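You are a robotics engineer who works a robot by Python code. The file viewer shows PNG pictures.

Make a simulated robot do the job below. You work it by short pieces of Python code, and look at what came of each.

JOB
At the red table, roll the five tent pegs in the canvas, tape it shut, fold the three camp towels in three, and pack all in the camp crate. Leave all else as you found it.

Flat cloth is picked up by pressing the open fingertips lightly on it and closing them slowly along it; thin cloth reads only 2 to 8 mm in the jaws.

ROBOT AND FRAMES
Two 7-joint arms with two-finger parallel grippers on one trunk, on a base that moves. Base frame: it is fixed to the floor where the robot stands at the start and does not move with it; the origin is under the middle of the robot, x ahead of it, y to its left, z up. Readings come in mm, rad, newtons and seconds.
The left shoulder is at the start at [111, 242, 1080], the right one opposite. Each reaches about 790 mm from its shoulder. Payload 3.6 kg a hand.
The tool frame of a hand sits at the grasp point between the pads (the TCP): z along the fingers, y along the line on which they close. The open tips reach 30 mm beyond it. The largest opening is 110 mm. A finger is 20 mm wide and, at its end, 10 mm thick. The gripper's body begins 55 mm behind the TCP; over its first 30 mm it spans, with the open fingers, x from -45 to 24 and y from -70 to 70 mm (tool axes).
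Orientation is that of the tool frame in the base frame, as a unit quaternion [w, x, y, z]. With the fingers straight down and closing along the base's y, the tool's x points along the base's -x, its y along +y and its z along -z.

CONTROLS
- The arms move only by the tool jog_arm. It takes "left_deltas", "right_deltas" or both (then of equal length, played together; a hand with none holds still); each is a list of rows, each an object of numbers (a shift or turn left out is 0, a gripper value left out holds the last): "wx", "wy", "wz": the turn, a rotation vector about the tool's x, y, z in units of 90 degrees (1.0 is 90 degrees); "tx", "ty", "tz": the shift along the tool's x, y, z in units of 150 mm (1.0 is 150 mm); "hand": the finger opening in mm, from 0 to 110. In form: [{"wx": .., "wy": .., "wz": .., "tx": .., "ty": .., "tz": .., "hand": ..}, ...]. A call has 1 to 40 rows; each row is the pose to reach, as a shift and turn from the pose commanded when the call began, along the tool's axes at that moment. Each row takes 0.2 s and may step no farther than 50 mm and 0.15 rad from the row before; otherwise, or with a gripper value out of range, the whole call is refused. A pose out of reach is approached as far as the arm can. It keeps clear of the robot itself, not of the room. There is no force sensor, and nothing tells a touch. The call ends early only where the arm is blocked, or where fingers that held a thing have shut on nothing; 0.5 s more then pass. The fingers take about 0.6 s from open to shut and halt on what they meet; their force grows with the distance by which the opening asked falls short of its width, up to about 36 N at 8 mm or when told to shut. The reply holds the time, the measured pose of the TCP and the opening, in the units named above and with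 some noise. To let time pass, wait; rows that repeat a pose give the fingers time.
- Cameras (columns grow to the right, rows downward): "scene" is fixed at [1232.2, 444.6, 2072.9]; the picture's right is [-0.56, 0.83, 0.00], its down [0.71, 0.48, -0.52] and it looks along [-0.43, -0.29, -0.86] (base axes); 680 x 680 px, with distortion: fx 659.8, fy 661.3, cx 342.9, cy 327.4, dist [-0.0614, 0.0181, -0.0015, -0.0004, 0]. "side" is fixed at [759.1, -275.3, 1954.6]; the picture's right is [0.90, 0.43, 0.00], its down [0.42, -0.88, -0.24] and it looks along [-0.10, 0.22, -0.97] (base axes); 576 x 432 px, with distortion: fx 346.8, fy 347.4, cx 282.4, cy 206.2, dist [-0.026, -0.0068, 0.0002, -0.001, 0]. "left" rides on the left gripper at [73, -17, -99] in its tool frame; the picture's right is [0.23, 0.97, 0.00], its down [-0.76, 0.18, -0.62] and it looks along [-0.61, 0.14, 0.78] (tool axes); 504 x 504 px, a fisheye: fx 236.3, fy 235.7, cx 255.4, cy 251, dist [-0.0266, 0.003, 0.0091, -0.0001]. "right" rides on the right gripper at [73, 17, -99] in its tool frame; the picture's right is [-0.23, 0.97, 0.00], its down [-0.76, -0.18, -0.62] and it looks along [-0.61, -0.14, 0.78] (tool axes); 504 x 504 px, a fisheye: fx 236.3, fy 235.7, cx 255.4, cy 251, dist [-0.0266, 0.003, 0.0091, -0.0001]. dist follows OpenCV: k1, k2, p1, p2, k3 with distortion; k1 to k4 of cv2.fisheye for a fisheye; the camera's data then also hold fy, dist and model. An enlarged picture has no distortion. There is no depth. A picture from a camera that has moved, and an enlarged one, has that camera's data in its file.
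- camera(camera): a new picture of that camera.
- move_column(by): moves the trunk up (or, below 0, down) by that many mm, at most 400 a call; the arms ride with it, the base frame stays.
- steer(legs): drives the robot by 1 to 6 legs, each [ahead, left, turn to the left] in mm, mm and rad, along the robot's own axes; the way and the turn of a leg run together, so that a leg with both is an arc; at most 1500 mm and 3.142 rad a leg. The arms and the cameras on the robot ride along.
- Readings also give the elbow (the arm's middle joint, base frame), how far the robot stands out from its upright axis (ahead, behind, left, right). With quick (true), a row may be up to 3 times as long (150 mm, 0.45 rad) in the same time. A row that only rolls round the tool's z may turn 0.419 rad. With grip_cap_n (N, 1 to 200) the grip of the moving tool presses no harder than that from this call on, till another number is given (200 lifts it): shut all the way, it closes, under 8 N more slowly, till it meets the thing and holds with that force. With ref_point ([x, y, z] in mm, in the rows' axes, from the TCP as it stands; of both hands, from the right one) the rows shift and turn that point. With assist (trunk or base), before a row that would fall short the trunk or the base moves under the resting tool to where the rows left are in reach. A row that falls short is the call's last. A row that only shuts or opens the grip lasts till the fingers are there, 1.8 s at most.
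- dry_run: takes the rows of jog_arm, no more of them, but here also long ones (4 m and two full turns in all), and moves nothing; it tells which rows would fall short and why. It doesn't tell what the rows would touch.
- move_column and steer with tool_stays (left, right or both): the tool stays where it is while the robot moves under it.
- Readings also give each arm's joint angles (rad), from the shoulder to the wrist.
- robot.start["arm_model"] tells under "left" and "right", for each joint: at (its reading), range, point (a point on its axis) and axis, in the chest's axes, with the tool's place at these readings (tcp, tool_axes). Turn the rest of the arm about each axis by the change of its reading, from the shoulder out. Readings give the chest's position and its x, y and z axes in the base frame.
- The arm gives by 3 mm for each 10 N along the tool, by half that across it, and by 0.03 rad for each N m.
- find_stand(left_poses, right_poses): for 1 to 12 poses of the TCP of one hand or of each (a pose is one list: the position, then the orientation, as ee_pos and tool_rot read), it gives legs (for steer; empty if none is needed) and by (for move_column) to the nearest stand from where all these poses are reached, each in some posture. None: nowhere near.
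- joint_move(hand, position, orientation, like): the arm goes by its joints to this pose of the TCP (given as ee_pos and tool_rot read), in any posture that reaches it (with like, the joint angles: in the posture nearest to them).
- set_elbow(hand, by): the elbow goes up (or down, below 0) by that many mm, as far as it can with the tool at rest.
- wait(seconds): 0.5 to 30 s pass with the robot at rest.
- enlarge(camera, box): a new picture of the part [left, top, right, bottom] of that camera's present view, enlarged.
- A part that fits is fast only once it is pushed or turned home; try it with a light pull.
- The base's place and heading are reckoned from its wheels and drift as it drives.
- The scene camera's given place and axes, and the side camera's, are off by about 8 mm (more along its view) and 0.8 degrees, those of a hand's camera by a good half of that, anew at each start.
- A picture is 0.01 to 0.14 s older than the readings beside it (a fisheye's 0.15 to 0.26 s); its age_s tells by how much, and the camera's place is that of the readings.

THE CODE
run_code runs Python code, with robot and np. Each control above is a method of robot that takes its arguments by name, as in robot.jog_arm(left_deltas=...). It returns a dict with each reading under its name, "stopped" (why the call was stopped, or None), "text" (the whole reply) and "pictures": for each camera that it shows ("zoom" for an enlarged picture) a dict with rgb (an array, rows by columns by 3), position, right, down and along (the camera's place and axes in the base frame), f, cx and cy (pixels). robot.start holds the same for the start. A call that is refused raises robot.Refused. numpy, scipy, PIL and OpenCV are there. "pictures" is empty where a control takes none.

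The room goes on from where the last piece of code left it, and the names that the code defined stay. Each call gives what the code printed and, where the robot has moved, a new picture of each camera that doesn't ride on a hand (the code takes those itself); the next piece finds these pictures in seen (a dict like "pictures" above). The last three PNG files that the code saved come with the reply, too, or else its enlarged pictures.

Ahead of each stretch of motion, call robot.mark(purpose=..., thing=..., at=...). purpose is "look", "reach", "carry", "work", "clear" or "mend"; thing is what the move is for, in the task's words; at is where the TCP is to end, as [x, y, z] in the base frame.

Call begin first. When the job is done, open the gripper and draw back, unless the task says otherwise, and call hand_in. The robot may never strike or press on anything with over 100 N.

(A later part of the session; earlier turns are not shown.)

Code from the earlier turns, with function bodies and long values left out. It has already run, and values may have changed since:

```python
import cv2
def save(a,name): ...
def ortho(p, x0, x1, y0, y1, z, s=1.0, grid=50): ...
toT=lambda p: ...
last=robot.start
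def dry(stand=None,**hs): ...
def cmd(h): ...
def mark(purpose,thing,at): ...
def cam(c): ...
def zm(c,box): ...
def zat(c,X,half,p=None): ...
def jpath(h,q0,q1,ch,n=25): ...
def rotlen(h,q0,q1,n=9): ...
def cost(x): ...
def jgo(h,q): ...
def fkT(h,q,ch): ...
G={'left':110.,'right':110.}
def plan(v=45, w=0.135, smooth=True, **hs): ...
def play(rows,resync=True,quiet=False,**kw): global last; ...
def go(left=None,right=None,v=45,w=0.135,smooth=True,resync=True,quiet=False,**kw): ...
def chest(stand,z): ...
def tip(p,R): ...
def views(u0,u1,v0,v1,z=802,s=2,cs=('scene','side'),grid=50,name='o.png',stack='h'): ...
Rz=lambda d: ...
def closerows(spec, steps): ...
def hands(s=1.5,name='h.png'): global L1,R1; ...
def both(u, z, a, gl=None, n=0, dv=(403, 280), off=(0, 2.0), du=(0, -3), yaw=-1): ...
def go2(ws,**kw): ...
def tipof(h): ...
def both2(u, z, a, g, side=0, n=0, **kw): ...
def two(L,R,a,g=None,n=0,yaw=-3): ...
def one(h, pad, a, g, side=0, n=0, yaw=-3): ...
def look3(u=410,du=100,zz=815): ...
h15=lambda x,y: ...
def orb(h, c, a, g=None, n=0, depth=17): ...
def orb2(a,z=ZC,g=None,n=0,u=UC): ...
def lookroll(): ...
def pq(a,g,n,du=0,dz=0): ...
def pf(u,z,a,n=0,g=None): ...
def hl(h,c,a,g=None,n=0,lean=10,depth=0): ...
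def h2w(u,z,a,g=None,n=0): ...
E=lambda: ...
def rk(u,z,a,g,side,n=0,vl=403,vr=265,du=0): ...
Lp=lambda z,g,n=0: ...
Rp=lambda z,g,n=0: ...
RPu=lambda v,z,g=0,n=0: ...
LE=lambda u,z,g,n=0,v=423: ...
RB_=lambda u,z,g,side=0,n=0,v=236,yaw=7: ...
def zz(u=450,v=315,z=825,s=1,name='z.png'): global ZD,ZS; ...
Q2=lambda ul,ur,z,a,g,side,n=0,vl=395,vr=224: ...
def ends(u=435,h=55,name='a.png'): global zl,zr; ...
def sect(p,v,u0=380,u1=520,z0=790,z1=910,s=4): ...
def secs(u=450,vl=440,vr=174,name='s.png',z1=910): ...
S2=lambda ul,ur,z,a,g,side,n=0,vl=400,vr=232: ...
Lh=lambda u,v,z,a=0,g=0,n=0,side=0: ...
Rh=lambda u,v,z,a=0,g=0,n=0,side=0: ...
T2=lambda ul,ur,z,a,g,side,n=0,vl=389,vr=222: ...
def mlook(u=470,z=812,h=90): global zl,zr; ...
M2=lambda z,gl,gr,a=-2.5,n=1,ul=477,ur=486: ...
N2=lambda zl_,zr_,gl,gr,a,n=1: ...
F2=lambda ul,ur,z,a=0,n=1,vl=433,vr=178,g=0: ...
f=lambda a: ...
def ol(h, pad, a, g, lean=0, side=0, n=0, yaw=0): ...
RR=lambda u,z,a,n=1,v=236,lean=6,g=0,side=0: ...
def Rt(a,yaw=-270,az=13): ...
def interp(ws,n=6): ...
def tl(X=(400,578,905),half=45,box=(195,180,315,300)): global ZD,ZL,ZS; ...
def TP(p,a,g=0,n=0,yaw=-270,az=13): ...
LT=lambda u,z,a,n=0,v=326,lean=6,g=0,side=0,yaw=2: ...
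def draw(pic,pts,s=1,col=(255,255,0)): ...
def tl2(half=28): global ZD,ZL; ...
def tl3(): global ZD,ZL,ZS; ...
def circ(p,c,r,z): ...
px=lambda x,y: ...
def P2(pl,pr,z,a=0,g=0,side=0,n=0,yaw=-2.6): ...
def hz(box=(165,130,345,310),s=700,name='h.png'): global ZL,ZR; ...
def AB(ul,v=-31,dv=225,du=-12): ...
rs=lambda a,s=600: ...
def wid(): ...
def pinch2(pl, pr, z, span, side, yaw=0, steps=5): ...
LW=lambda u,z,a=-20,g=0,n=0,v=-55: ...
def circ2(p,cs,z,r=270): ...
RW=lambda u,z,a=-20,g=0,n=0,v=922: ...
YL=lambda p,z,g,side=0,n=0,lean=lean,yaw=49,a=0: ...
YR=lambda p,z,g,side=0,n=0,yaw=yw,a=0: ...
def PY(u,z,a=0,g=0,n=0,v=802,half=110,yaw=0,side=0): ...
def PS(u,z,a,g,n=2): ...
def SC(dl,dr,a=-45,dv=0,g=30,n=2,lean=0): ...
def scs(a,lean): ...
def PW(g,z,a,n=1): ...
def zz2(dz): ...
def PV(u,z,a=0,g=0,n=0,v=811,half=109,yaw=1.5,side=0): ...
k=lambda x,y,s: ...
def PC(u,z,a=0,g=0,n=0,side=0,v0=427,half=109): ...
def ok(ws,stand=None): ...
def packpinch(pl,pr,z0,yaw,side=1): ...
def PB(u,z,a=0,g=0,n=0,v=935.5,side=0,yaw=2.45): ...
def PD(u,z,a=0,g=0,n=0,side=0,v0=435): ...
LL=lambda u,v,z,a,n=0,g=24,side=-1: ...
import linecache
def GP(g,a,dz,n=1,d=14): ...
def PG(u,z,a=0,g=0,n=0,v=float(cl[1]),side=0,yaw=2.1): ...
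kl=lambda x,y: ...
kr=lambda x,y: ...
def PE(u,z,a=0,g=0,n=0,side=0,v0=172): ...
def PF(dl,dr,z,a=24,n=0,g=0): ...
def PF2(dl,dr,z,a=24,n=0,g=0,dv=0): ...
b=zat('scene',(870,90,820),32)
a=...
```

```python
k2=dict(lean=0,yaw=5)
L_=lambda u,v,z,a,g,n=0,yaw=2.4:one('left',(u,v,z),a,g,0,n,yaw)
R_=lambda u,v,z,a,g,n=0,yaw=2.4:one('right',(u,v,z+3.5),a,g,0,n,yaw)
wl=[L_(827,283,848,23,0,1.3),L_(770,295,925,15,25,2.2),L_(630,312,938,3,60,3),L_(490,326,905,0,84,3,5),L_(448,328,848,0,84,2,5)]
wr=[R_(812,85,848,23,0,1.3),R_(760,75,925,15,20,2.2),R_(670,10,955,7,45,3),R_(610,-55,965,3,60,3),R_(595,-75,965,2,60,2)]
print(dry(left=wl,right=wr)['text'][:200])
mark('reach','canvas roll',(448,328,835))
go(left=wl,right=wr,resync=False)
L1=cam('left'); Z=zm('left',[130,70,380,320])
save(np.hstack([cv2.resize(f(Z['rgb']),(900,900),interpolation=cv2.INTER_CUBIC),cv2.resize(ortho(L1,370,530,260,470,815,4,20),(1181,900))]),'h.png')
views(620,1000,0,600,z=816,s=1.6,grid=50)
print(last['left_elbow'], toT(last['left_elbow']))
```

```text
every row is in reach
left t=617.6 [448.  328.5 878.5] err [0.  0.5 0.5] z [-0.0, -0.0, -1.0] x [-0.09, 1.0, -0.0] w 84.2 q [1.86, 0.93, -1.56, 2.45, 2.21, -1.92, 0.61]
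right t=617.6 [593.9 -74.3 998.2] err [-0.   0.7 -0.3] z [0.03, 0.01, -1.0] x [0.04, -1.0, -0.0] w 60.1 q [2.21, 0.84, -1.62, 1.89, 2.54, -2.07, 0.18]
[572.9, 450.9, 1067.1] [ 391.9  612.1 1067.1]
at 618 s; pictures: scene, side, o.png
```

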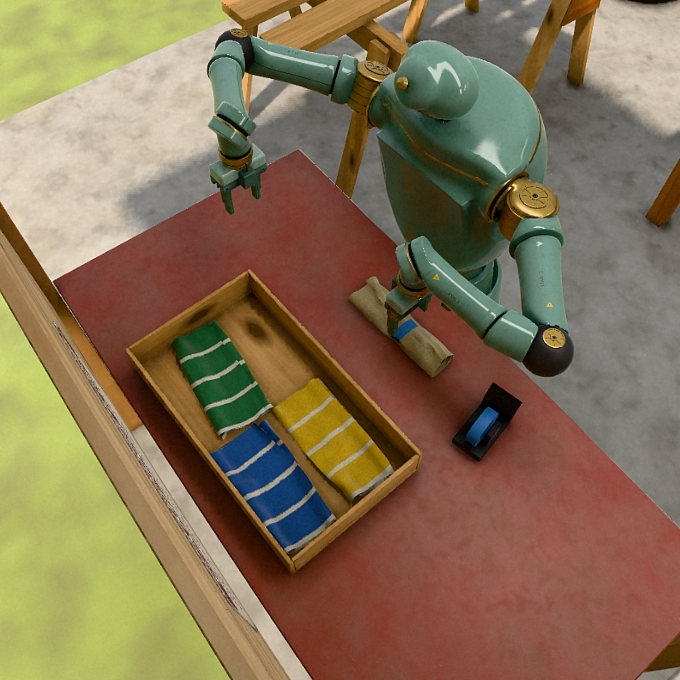

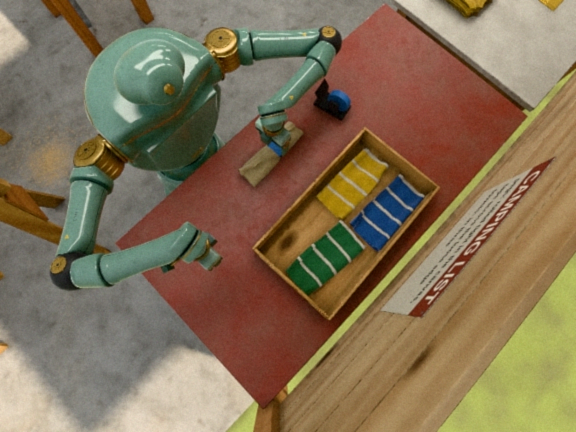

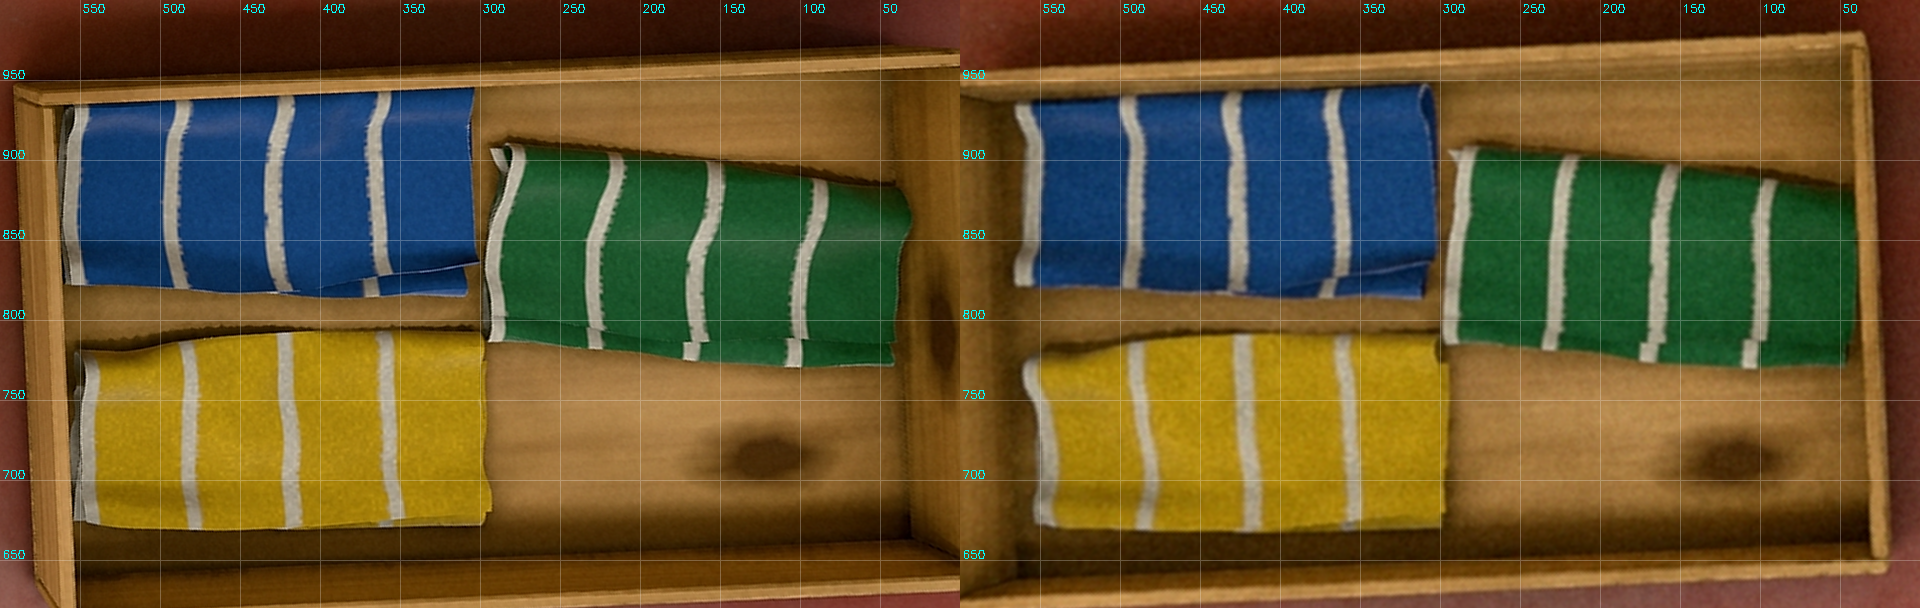

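```python
save(cv2.resize(f(Z['rgb']),(900,900),interpolation=cv2.INTER_CUBIC),'h.png')
save(ortho(L1,370,530,240,480,815,4,20),'o.png')
views(370,530,150,470,z=815,s=3,grid=20,name='o2.png',stack='v')
```

```text
at 618 s; pictures: h.png, o.png, o2.png
```

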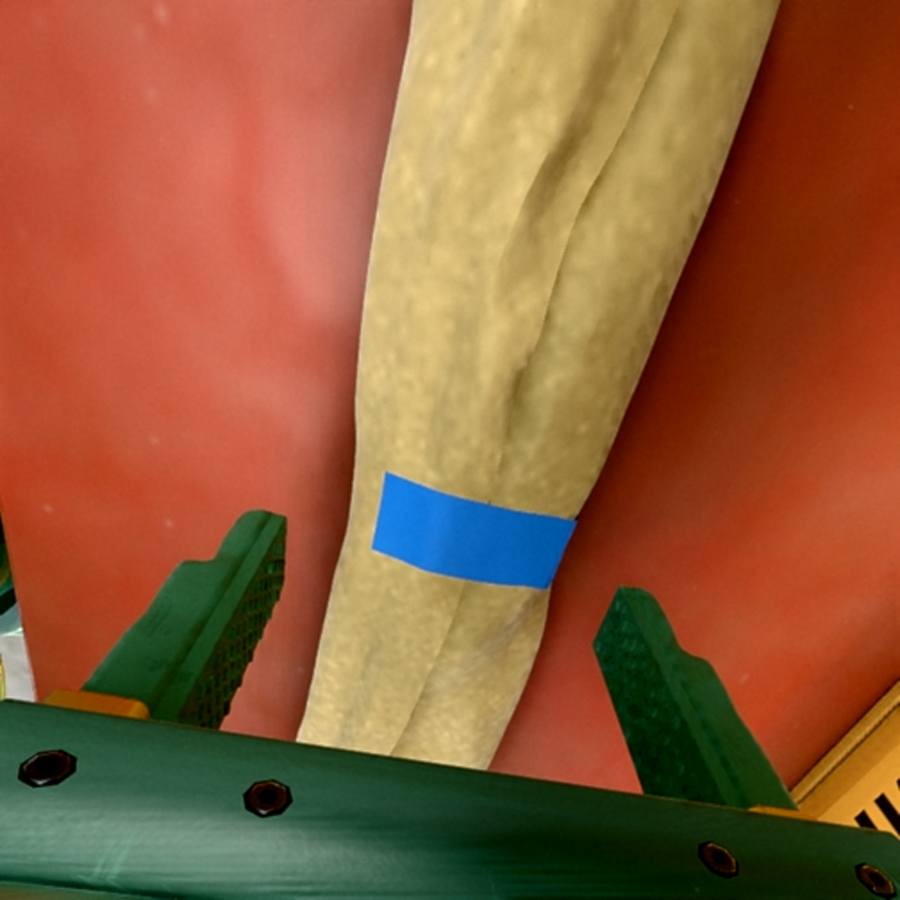

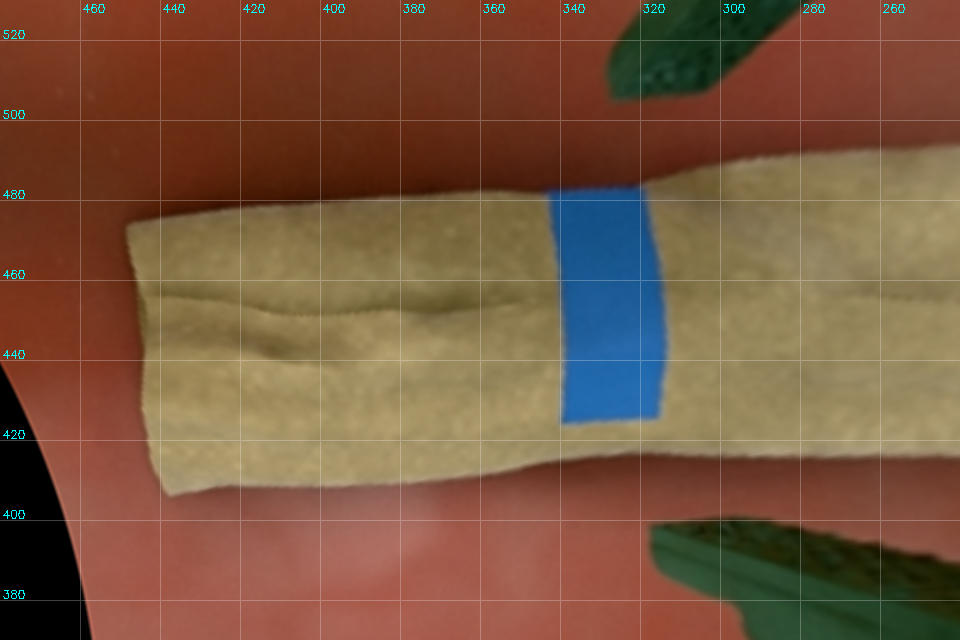

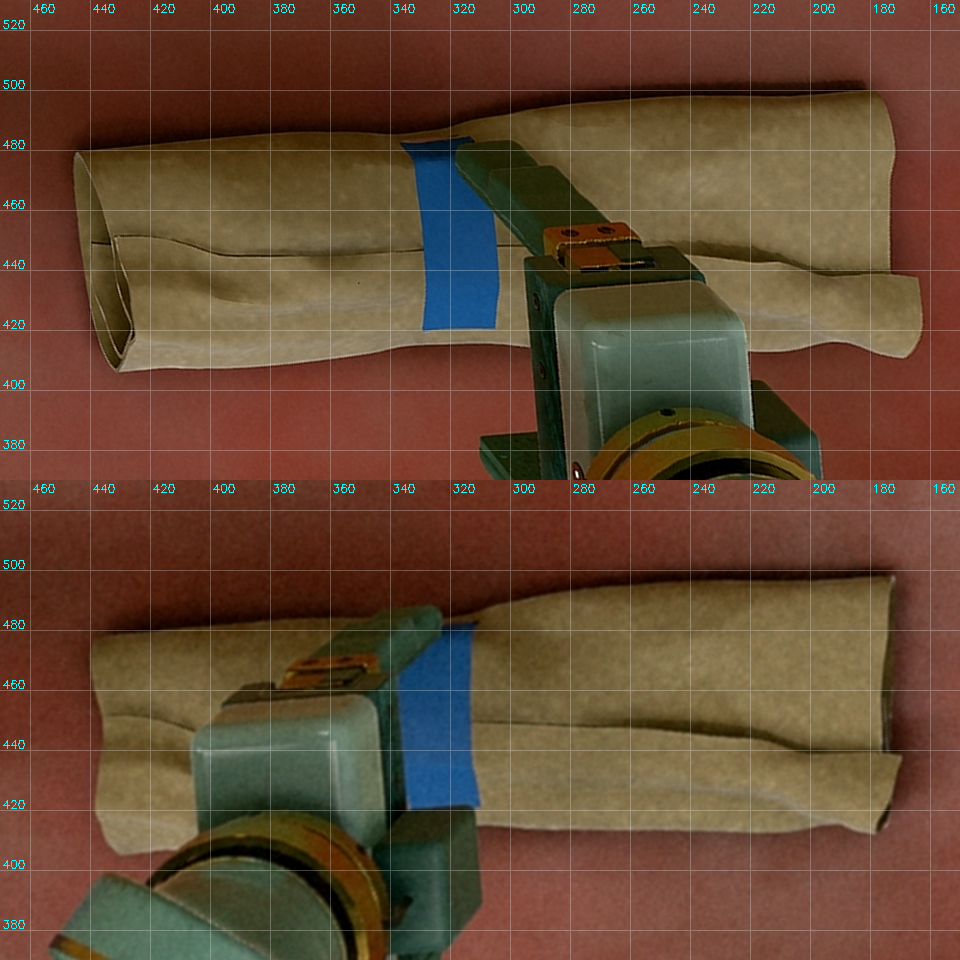

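```python
k2=dict(v=322,lean=0,yaw=4)
go(left=[LT(449.5,822,0,1.2,g=84,**k2),LT(449.5,802,0,1.8,g=84,**k2)],resync=False,quiet=True)
print(E())
go(left=[LT(449.5,802,0,1,g=74,**k2),LT(449.5,802,0,1,g=66,**k2),LT(449.5,802,0,1,g=58,**k2),LT(449.5,802,0,3,g=48,**k2)],resync=False,smooth=False,grip_cap_n=16)
Z=zm('left',[130,70,380,320]); save(cv2.resize(f(Z['rgb']),(900,900),interpolation=cv2.INTER_CUBIC),'h.png')
views(370,530,150,470,z=815,s=3,grid=20,name='o2.png',stack='v')
```

```text
[0.2, -0.3]
left t=621.6 [448.9 322.6 832.8] err [-0.6  0.6  0.8] z [0.0, -0.0, -1.0] x [-0.07, 1.0, -0.0] w 54.1 q [1.7, 0.91, -1.57, 2.43, 2.02, -1.9, 0.6]
at 622 s; pictures: scene, side, h.png, o2.png
```

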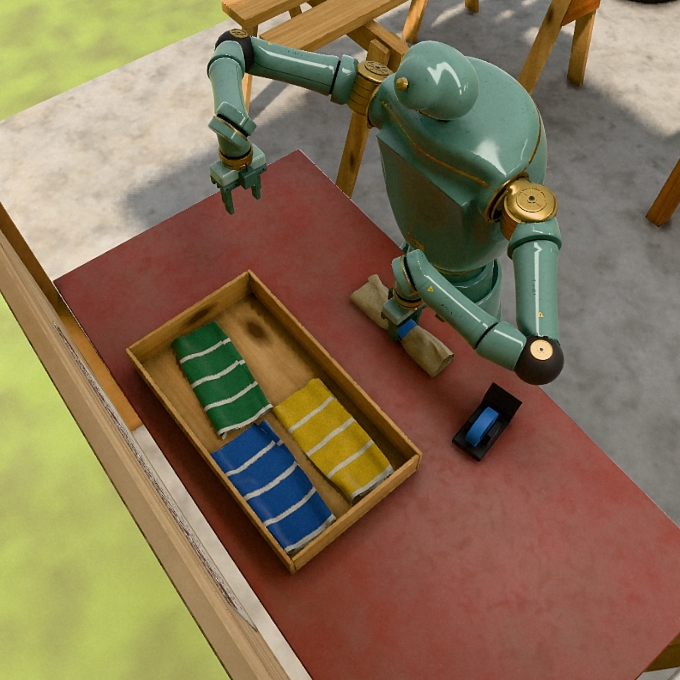

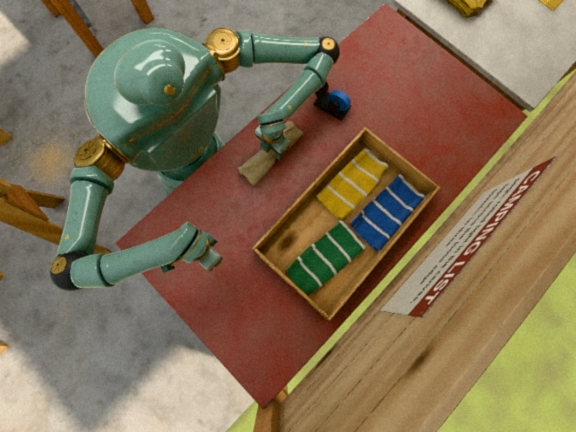

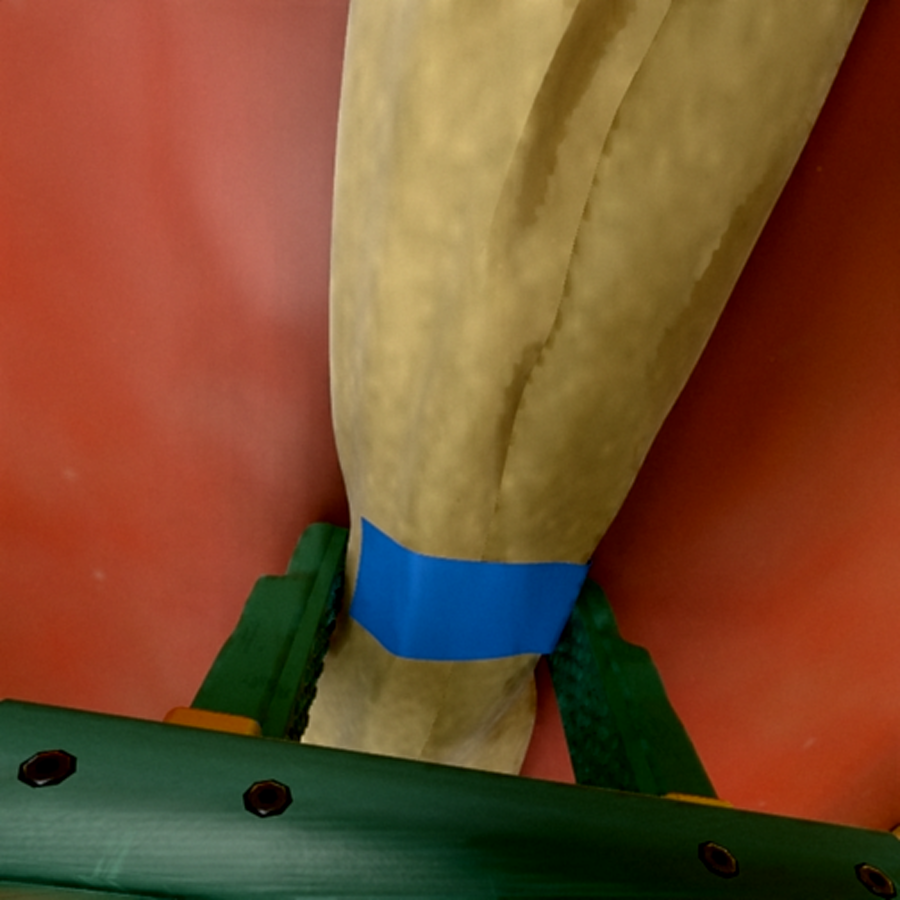

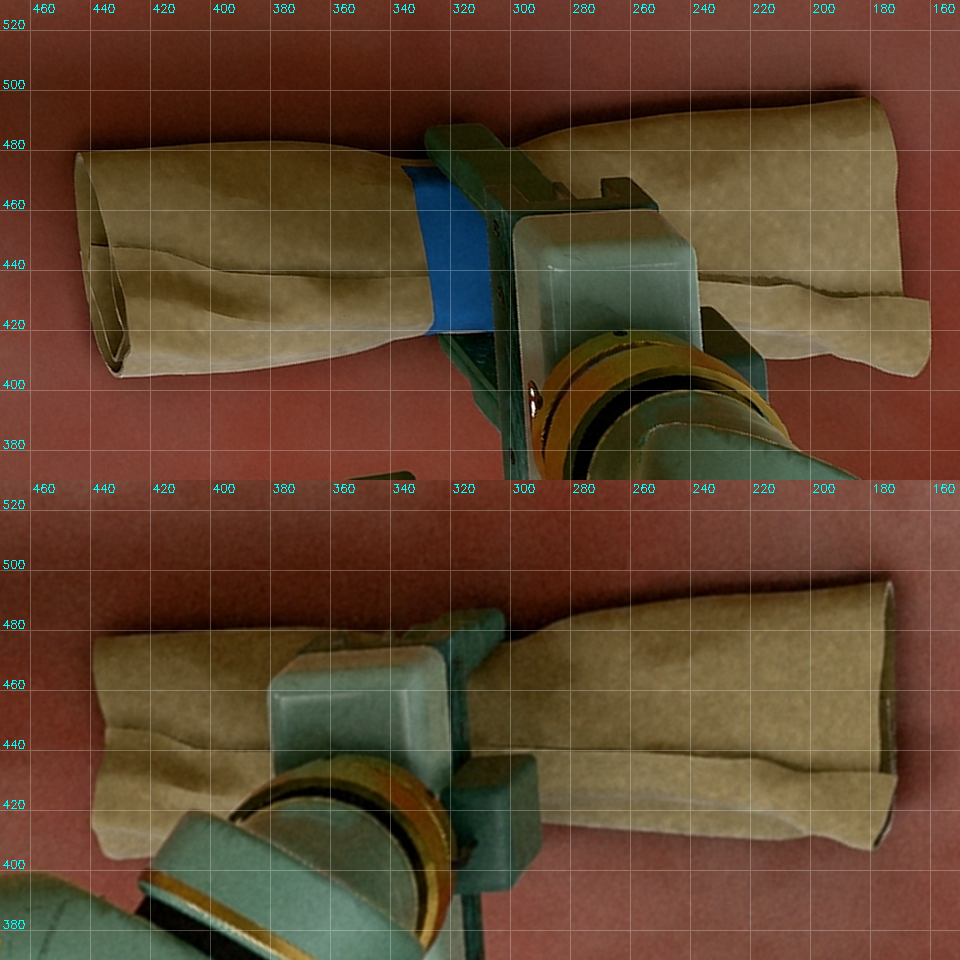

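```python
mark('carry','canvas roll',(722,200,843))
p0,R0=cmd('left')
r=play({'left':[(p0,R0,0.),(p0+[0,0,4],R0,0.),(p0+[0,0,11],R0,0.),(p0+[0,0,18],R0,0.)]},resync=False,grip_cap_n=16)
Z=zm('left',[130,40,410,320]); save(cv2.resize(f(Z['rgb']),(900,900),interpolation=cv2.INTER_CUBIC),'h.png')
views(370,530,140,470,z=833,s=3,grid=20,name='o2.png',stack='v')
```

```text
left t=623.4 [449.3 323.1 850.9] err [-0.2  1.1  0.9] z [-0.0, -0.0, -1.0] x [-0.07, 1.0, -0.0] w 36.3 q [1.75, 0.91, -1.56, 2.44, 2.1, -1.91, 0.61]
at 624 s; pictures: scene, side, h.png, o2.png
```

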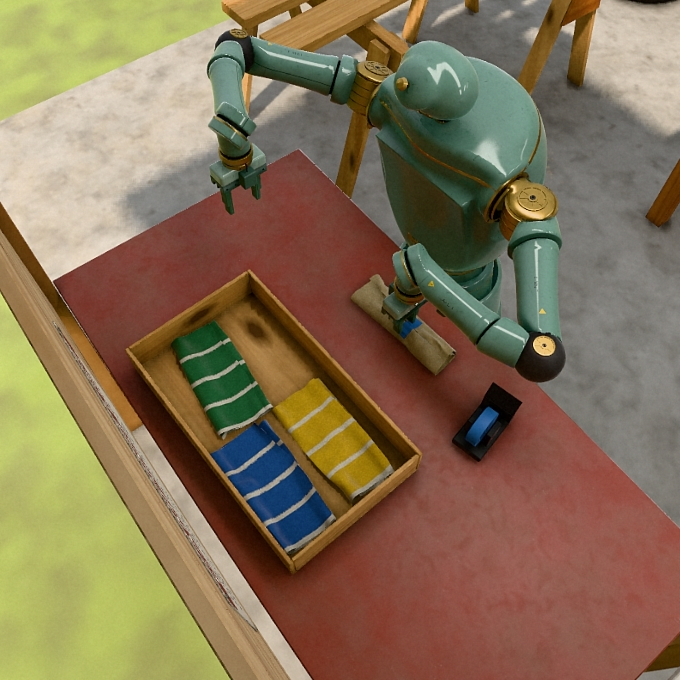

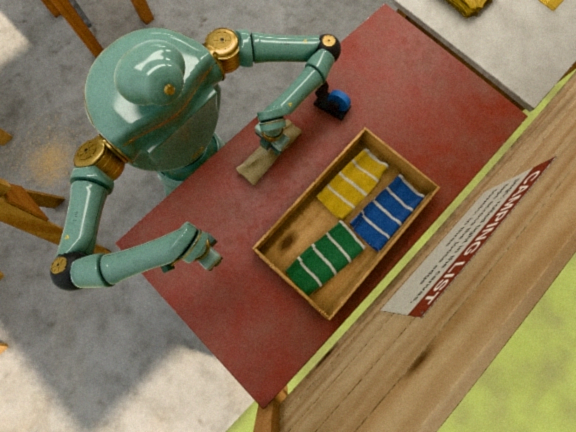

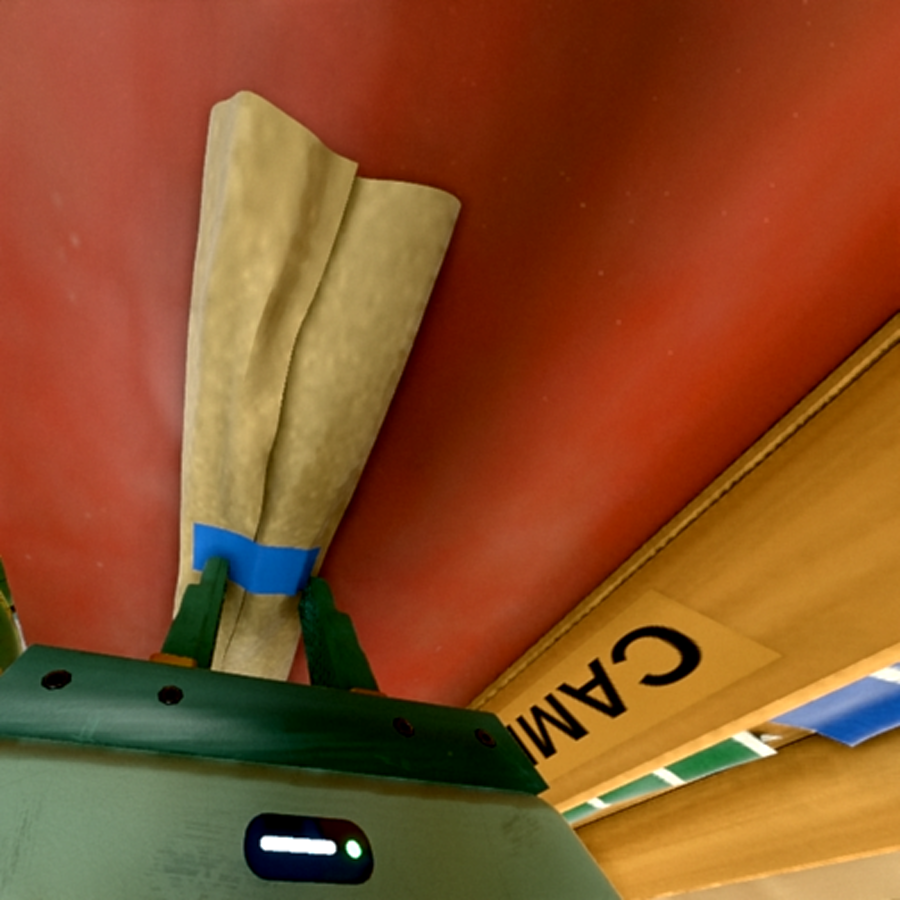

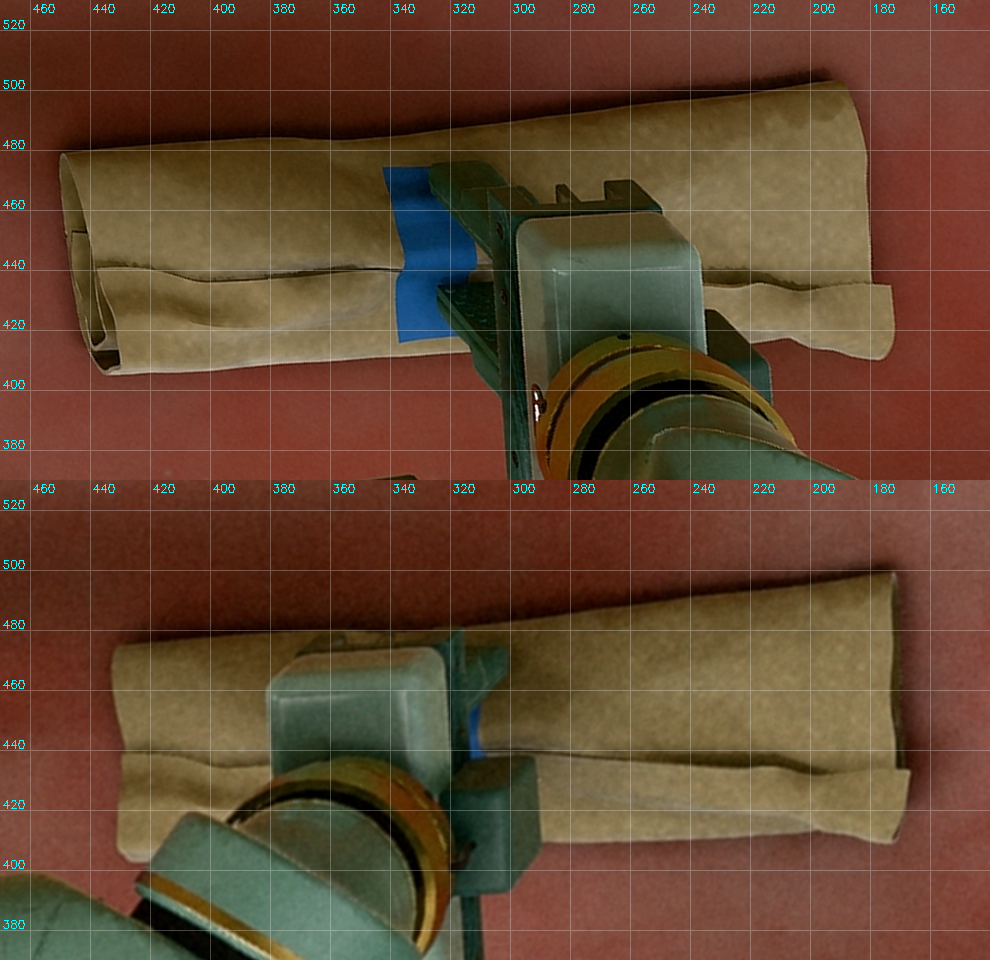

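```python
print(last['text'][:400])
Z=zm('left',[170,180,280,290]); a=cv2.resize(f(Z['rgb']),(950,950),interpolation=cv2.INTER_CUBIC)
S=zat('scene',(448,325,815),24); b=cv2.resize(f(S['rgb']),(950,950),interpolation=cv2.INTER_CUBIC)
save(np.hstack([a,b]),'h.png')
S2=zat('scene',(443,435,812),22); D2=zat('side',(452,185,812),14)
save(np.hstack([cv2.resize(f(S2['rgb']),(900,900),interpolation=cv2.INTER_CUBIC),cv2.resize(f(D2['rgb']),(1000,900),interpolation=cv2.INTER_CUBIC)]),'e.png')
R1=cam('right'); save(cv2.resize(R1['rgb'],None,fx=1.8,fy=1.8,interpolation=cv2.INTER_CUBIC),'r.png')
```

```text
time: 623.4
left_ee_pos: [531.0, 159.2, 850.9]
left_tool_rot: [0.0, 0.795, 0.607, -0.001]
left_width: 36.3
left_joint angles: [1.754, 0.911, -1.562, 2.438, 2.101, -1.911, 0.606]
left_elbow: [576.0, 446.2, 1044.0]
right_ee_pos: [535.3, -263.8, 998.1]
right_tool_rot: [0.012, -0.595, 0.803, -0.013]
right_width: 60.1
right_joint angles: [2.21, 0.841, -1.625, 1.892, 2.539, -2.068, 0.183]
right_elbow: [
at 624 s; pictures: h.png, e.png, r.png
```

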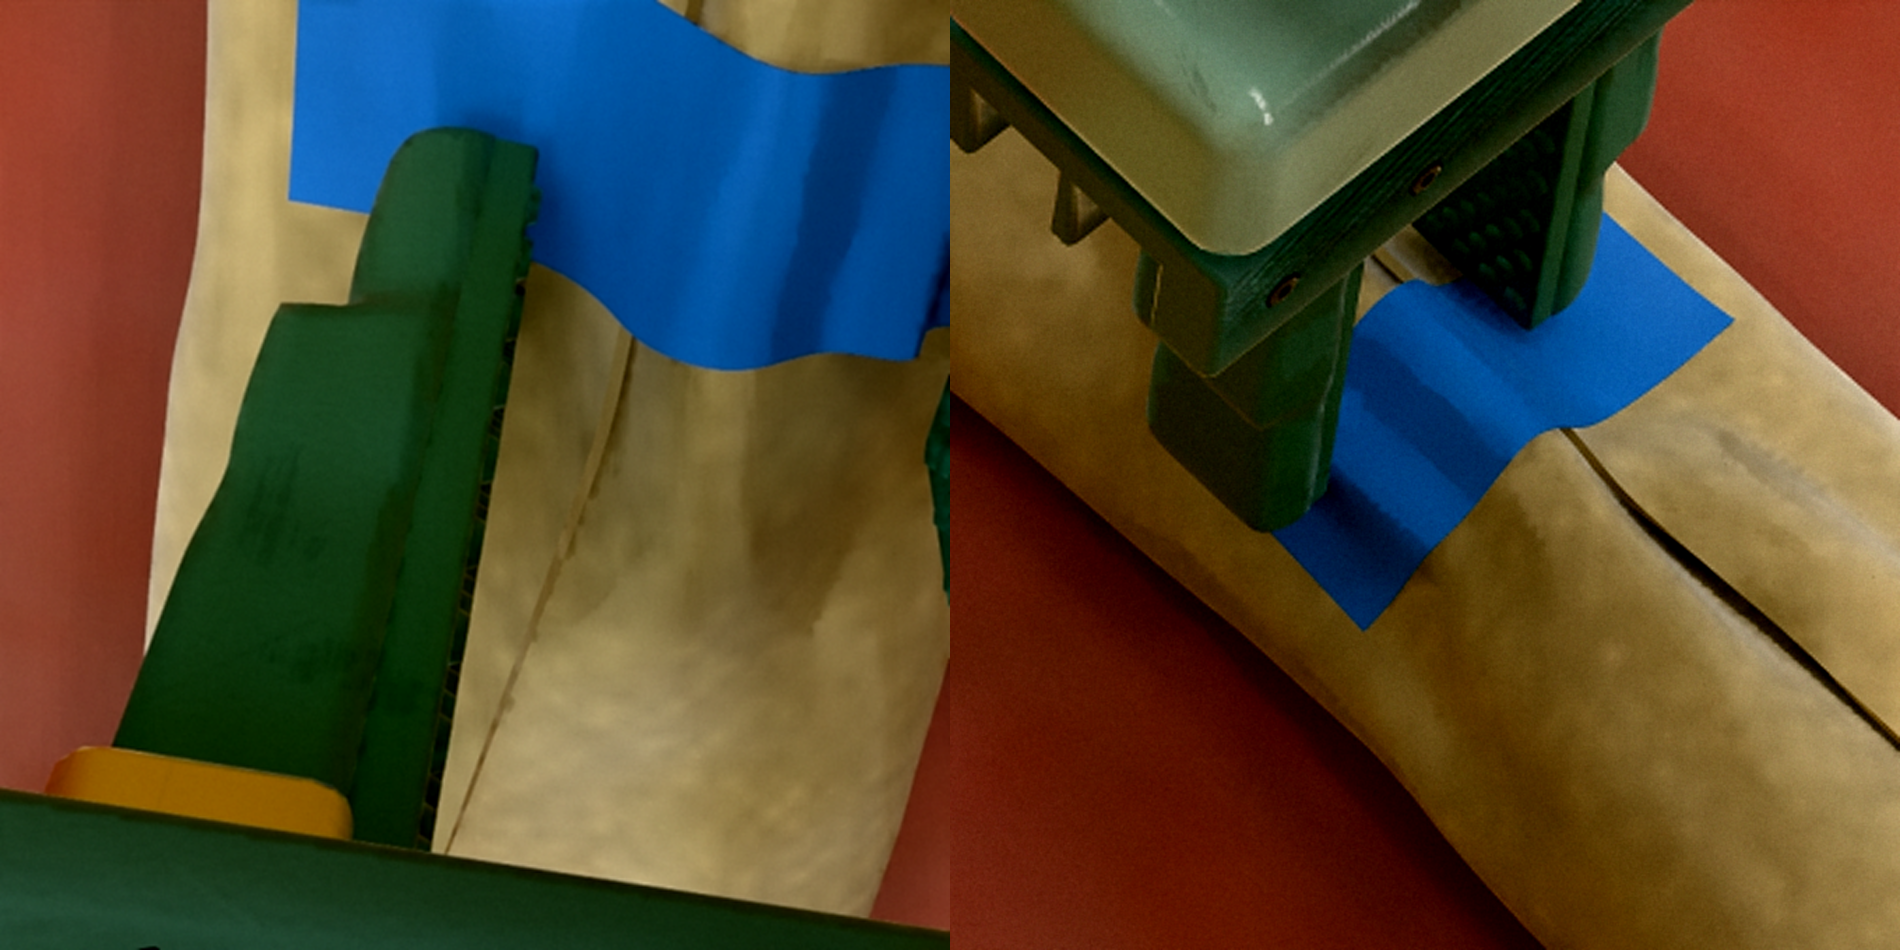

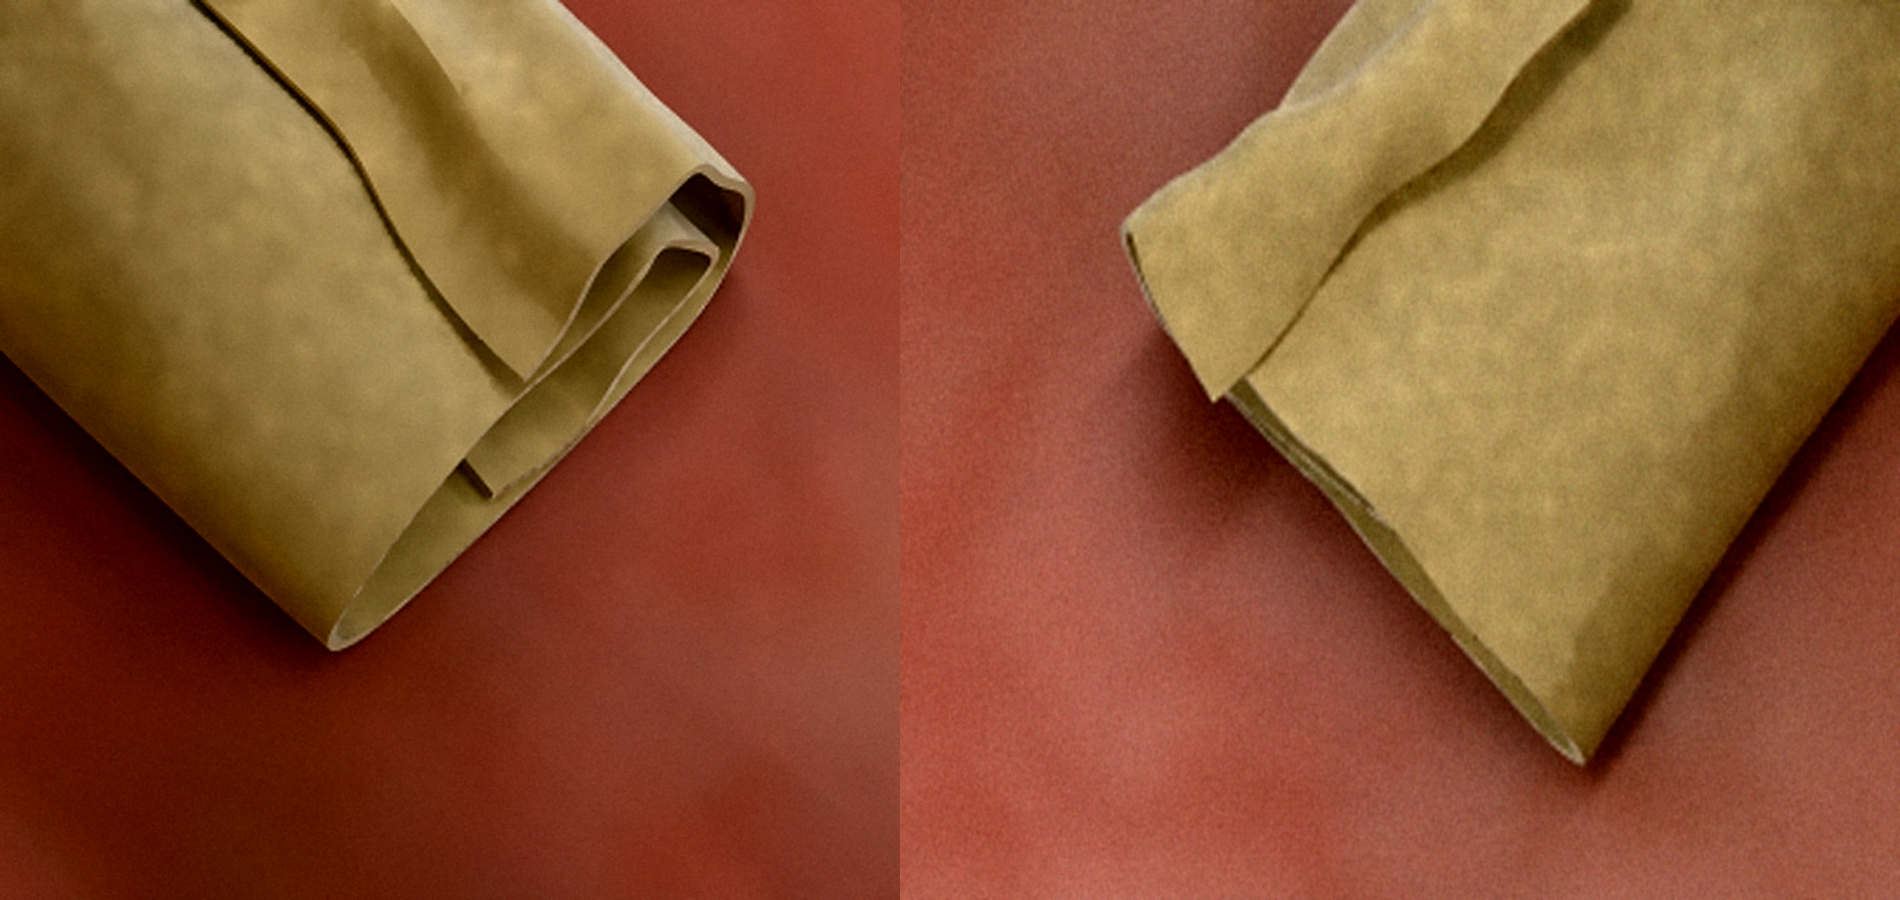

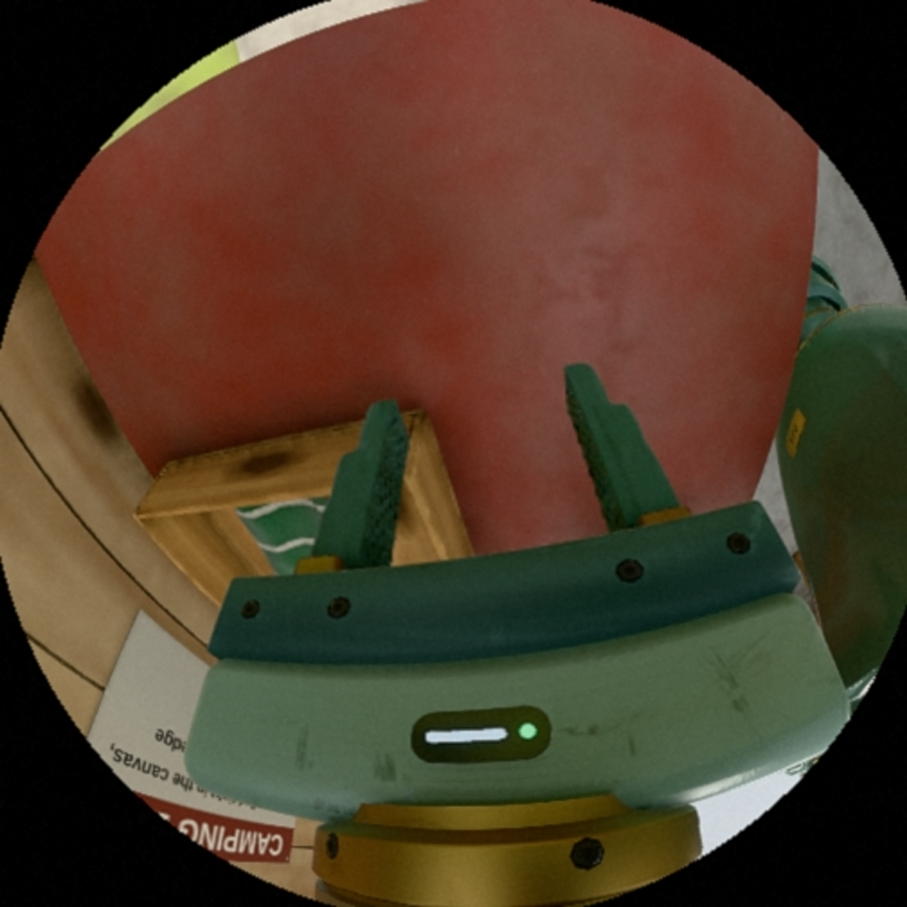

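```python
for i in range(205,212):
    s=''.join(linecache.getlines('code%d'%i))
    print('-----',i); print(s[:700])
for st in [None,(70,290,3)]:
    print(st,[dry(stand=st,left=[w[0]],right=[w[1]])['text'][:200] for w in [P2((444,390),(448,258),z,0,g,0,0,4) for z,g in [(860,52),(812,52),(960,0)]]+[PY(722,z,0,0,0,186,66,2.4) for z in (960,826)]])
```

```text
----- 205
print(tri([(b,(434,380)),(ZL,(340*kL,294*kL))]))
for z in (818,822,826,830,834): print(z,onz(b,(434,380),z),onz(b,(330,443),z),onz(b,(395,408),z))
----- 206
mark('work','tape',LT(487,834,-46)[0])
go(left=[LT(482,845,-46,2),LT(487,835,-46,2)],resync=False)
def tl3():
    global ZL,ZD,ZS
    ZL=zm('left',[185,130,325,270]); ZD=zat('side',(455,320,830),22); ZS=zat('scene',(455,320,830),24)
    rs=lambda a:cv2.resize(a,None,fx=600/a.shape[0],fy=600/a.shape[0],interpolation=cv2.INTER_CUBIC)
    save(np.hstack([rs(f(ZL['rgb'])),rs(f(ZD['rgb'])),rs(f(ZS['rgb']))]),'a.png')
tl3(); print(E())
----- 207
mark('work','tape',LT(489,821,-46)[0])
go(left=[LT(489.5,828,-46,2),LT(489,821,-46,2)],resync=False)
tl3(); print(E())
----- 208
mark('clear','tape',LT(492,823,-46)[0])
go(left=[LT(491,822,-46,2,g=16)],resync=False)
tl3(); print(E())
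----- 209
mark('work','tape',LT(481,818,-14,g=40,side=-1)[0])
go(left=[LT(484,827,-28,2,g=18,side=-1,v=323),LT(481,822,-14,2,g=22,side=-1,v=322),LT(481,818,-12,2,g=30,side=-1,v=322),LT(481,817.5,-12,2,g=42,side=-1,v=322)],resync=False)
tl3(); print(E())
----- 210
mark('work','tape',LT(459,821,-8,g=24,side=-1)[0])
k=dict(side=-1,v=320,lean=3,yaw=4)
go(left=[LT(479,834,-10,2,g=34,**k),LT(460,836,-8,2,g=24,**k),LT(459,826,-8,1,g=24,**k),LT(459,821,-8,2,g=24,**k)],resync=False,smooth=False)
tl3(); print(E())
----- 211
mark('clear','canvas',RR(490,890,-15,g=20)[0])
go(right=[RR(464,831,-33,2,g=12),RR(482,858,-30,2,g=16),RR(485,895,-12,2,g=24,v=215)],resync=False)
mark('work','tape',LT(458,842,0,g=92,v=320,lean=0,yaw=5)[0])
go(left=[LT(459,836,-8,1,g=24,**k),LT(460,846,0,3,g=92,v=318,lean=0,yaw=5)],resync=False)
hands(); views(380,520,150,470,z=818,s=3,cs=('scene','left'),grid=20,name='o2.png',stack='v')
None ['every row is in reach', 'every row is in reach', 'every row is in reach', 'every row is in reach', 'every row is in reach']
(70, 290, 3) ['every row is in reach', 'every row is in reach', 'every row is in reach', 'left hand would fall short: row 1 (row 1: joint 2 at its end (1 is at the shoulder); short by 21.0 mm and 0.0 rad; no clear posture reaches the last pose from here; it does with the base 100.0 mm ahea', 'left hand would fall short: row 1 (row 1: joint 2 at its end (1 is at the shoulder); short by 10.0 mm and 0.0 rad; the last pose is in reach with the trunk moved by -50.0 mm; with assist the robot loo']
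at 624 s; pictures: scene, side
```

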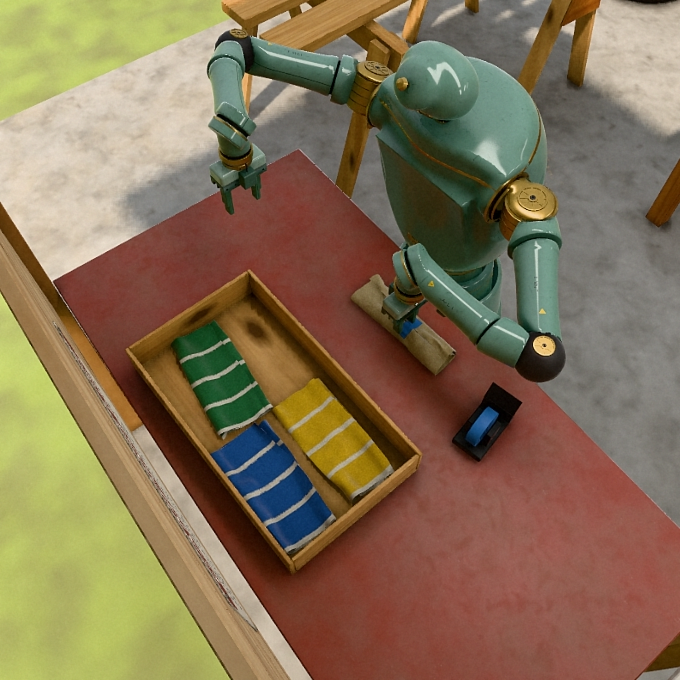

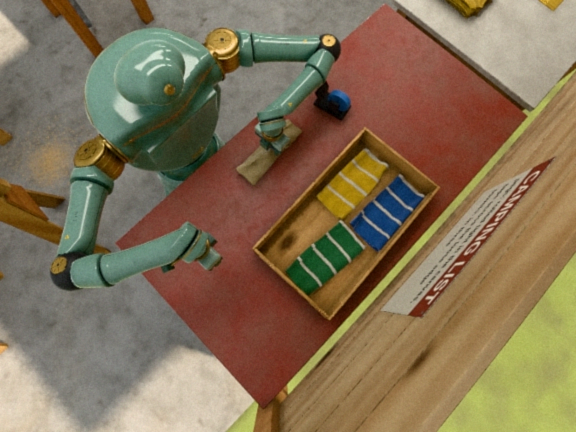

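```python
G['left']=38.
wl=[L_(449.3,322.5,828,0,40,1,4),L_(448,335,848,0,46,1.3,4),L_(445,372,856,0,52,2.5,4),L_(444,388,852,0,52,3,4),L_(444,388,848,0,52,1.5,4)]
wr=[R_(585,-50,962,2,60,1),R_(560,10,950,1,58,1.3),R_(510,120,925,0,55,2.5,3),R_(458,236,885,0,52,3,4),R_(448,256,848,0,52,1.5,4)]
print(dry(left=wl,right=wr)['text'][:200])
mark('mend','canvas roll: take it again with both hands',(446,322,845))
go(left=wl,right=wr,resync=False,grip_cap_n=200)
hands()
save(np.hstack([ortho(L1,370,530,290,470,820,4,20),ortho(R1,370,530,160,340,820,4,20)]),'o.png')
```

```text
every row is in reach
left t=626.5 [443.  388.6 878.5] err [-1.   0.6  0.5] z [-0.0, 0.0, -1.0] x [-0.07, 1.0, 0.0] w 52.1 q [1.81, 1.18, -1.51, 2.48, 2.22, -1.96, 0.4]
right t=626.5 [447.1 256.5 880.3] err [-0.9  0.5 -1.2] z [0.0, -0.0, -1.0] x [0.07, -1.0, 0.0] w 52.1 q [2.07, -0.16, -1.72, 1.71, 2.25, -1.63, 0.72]
at 626 s; pictures: scene, side, h.png, o.png
```

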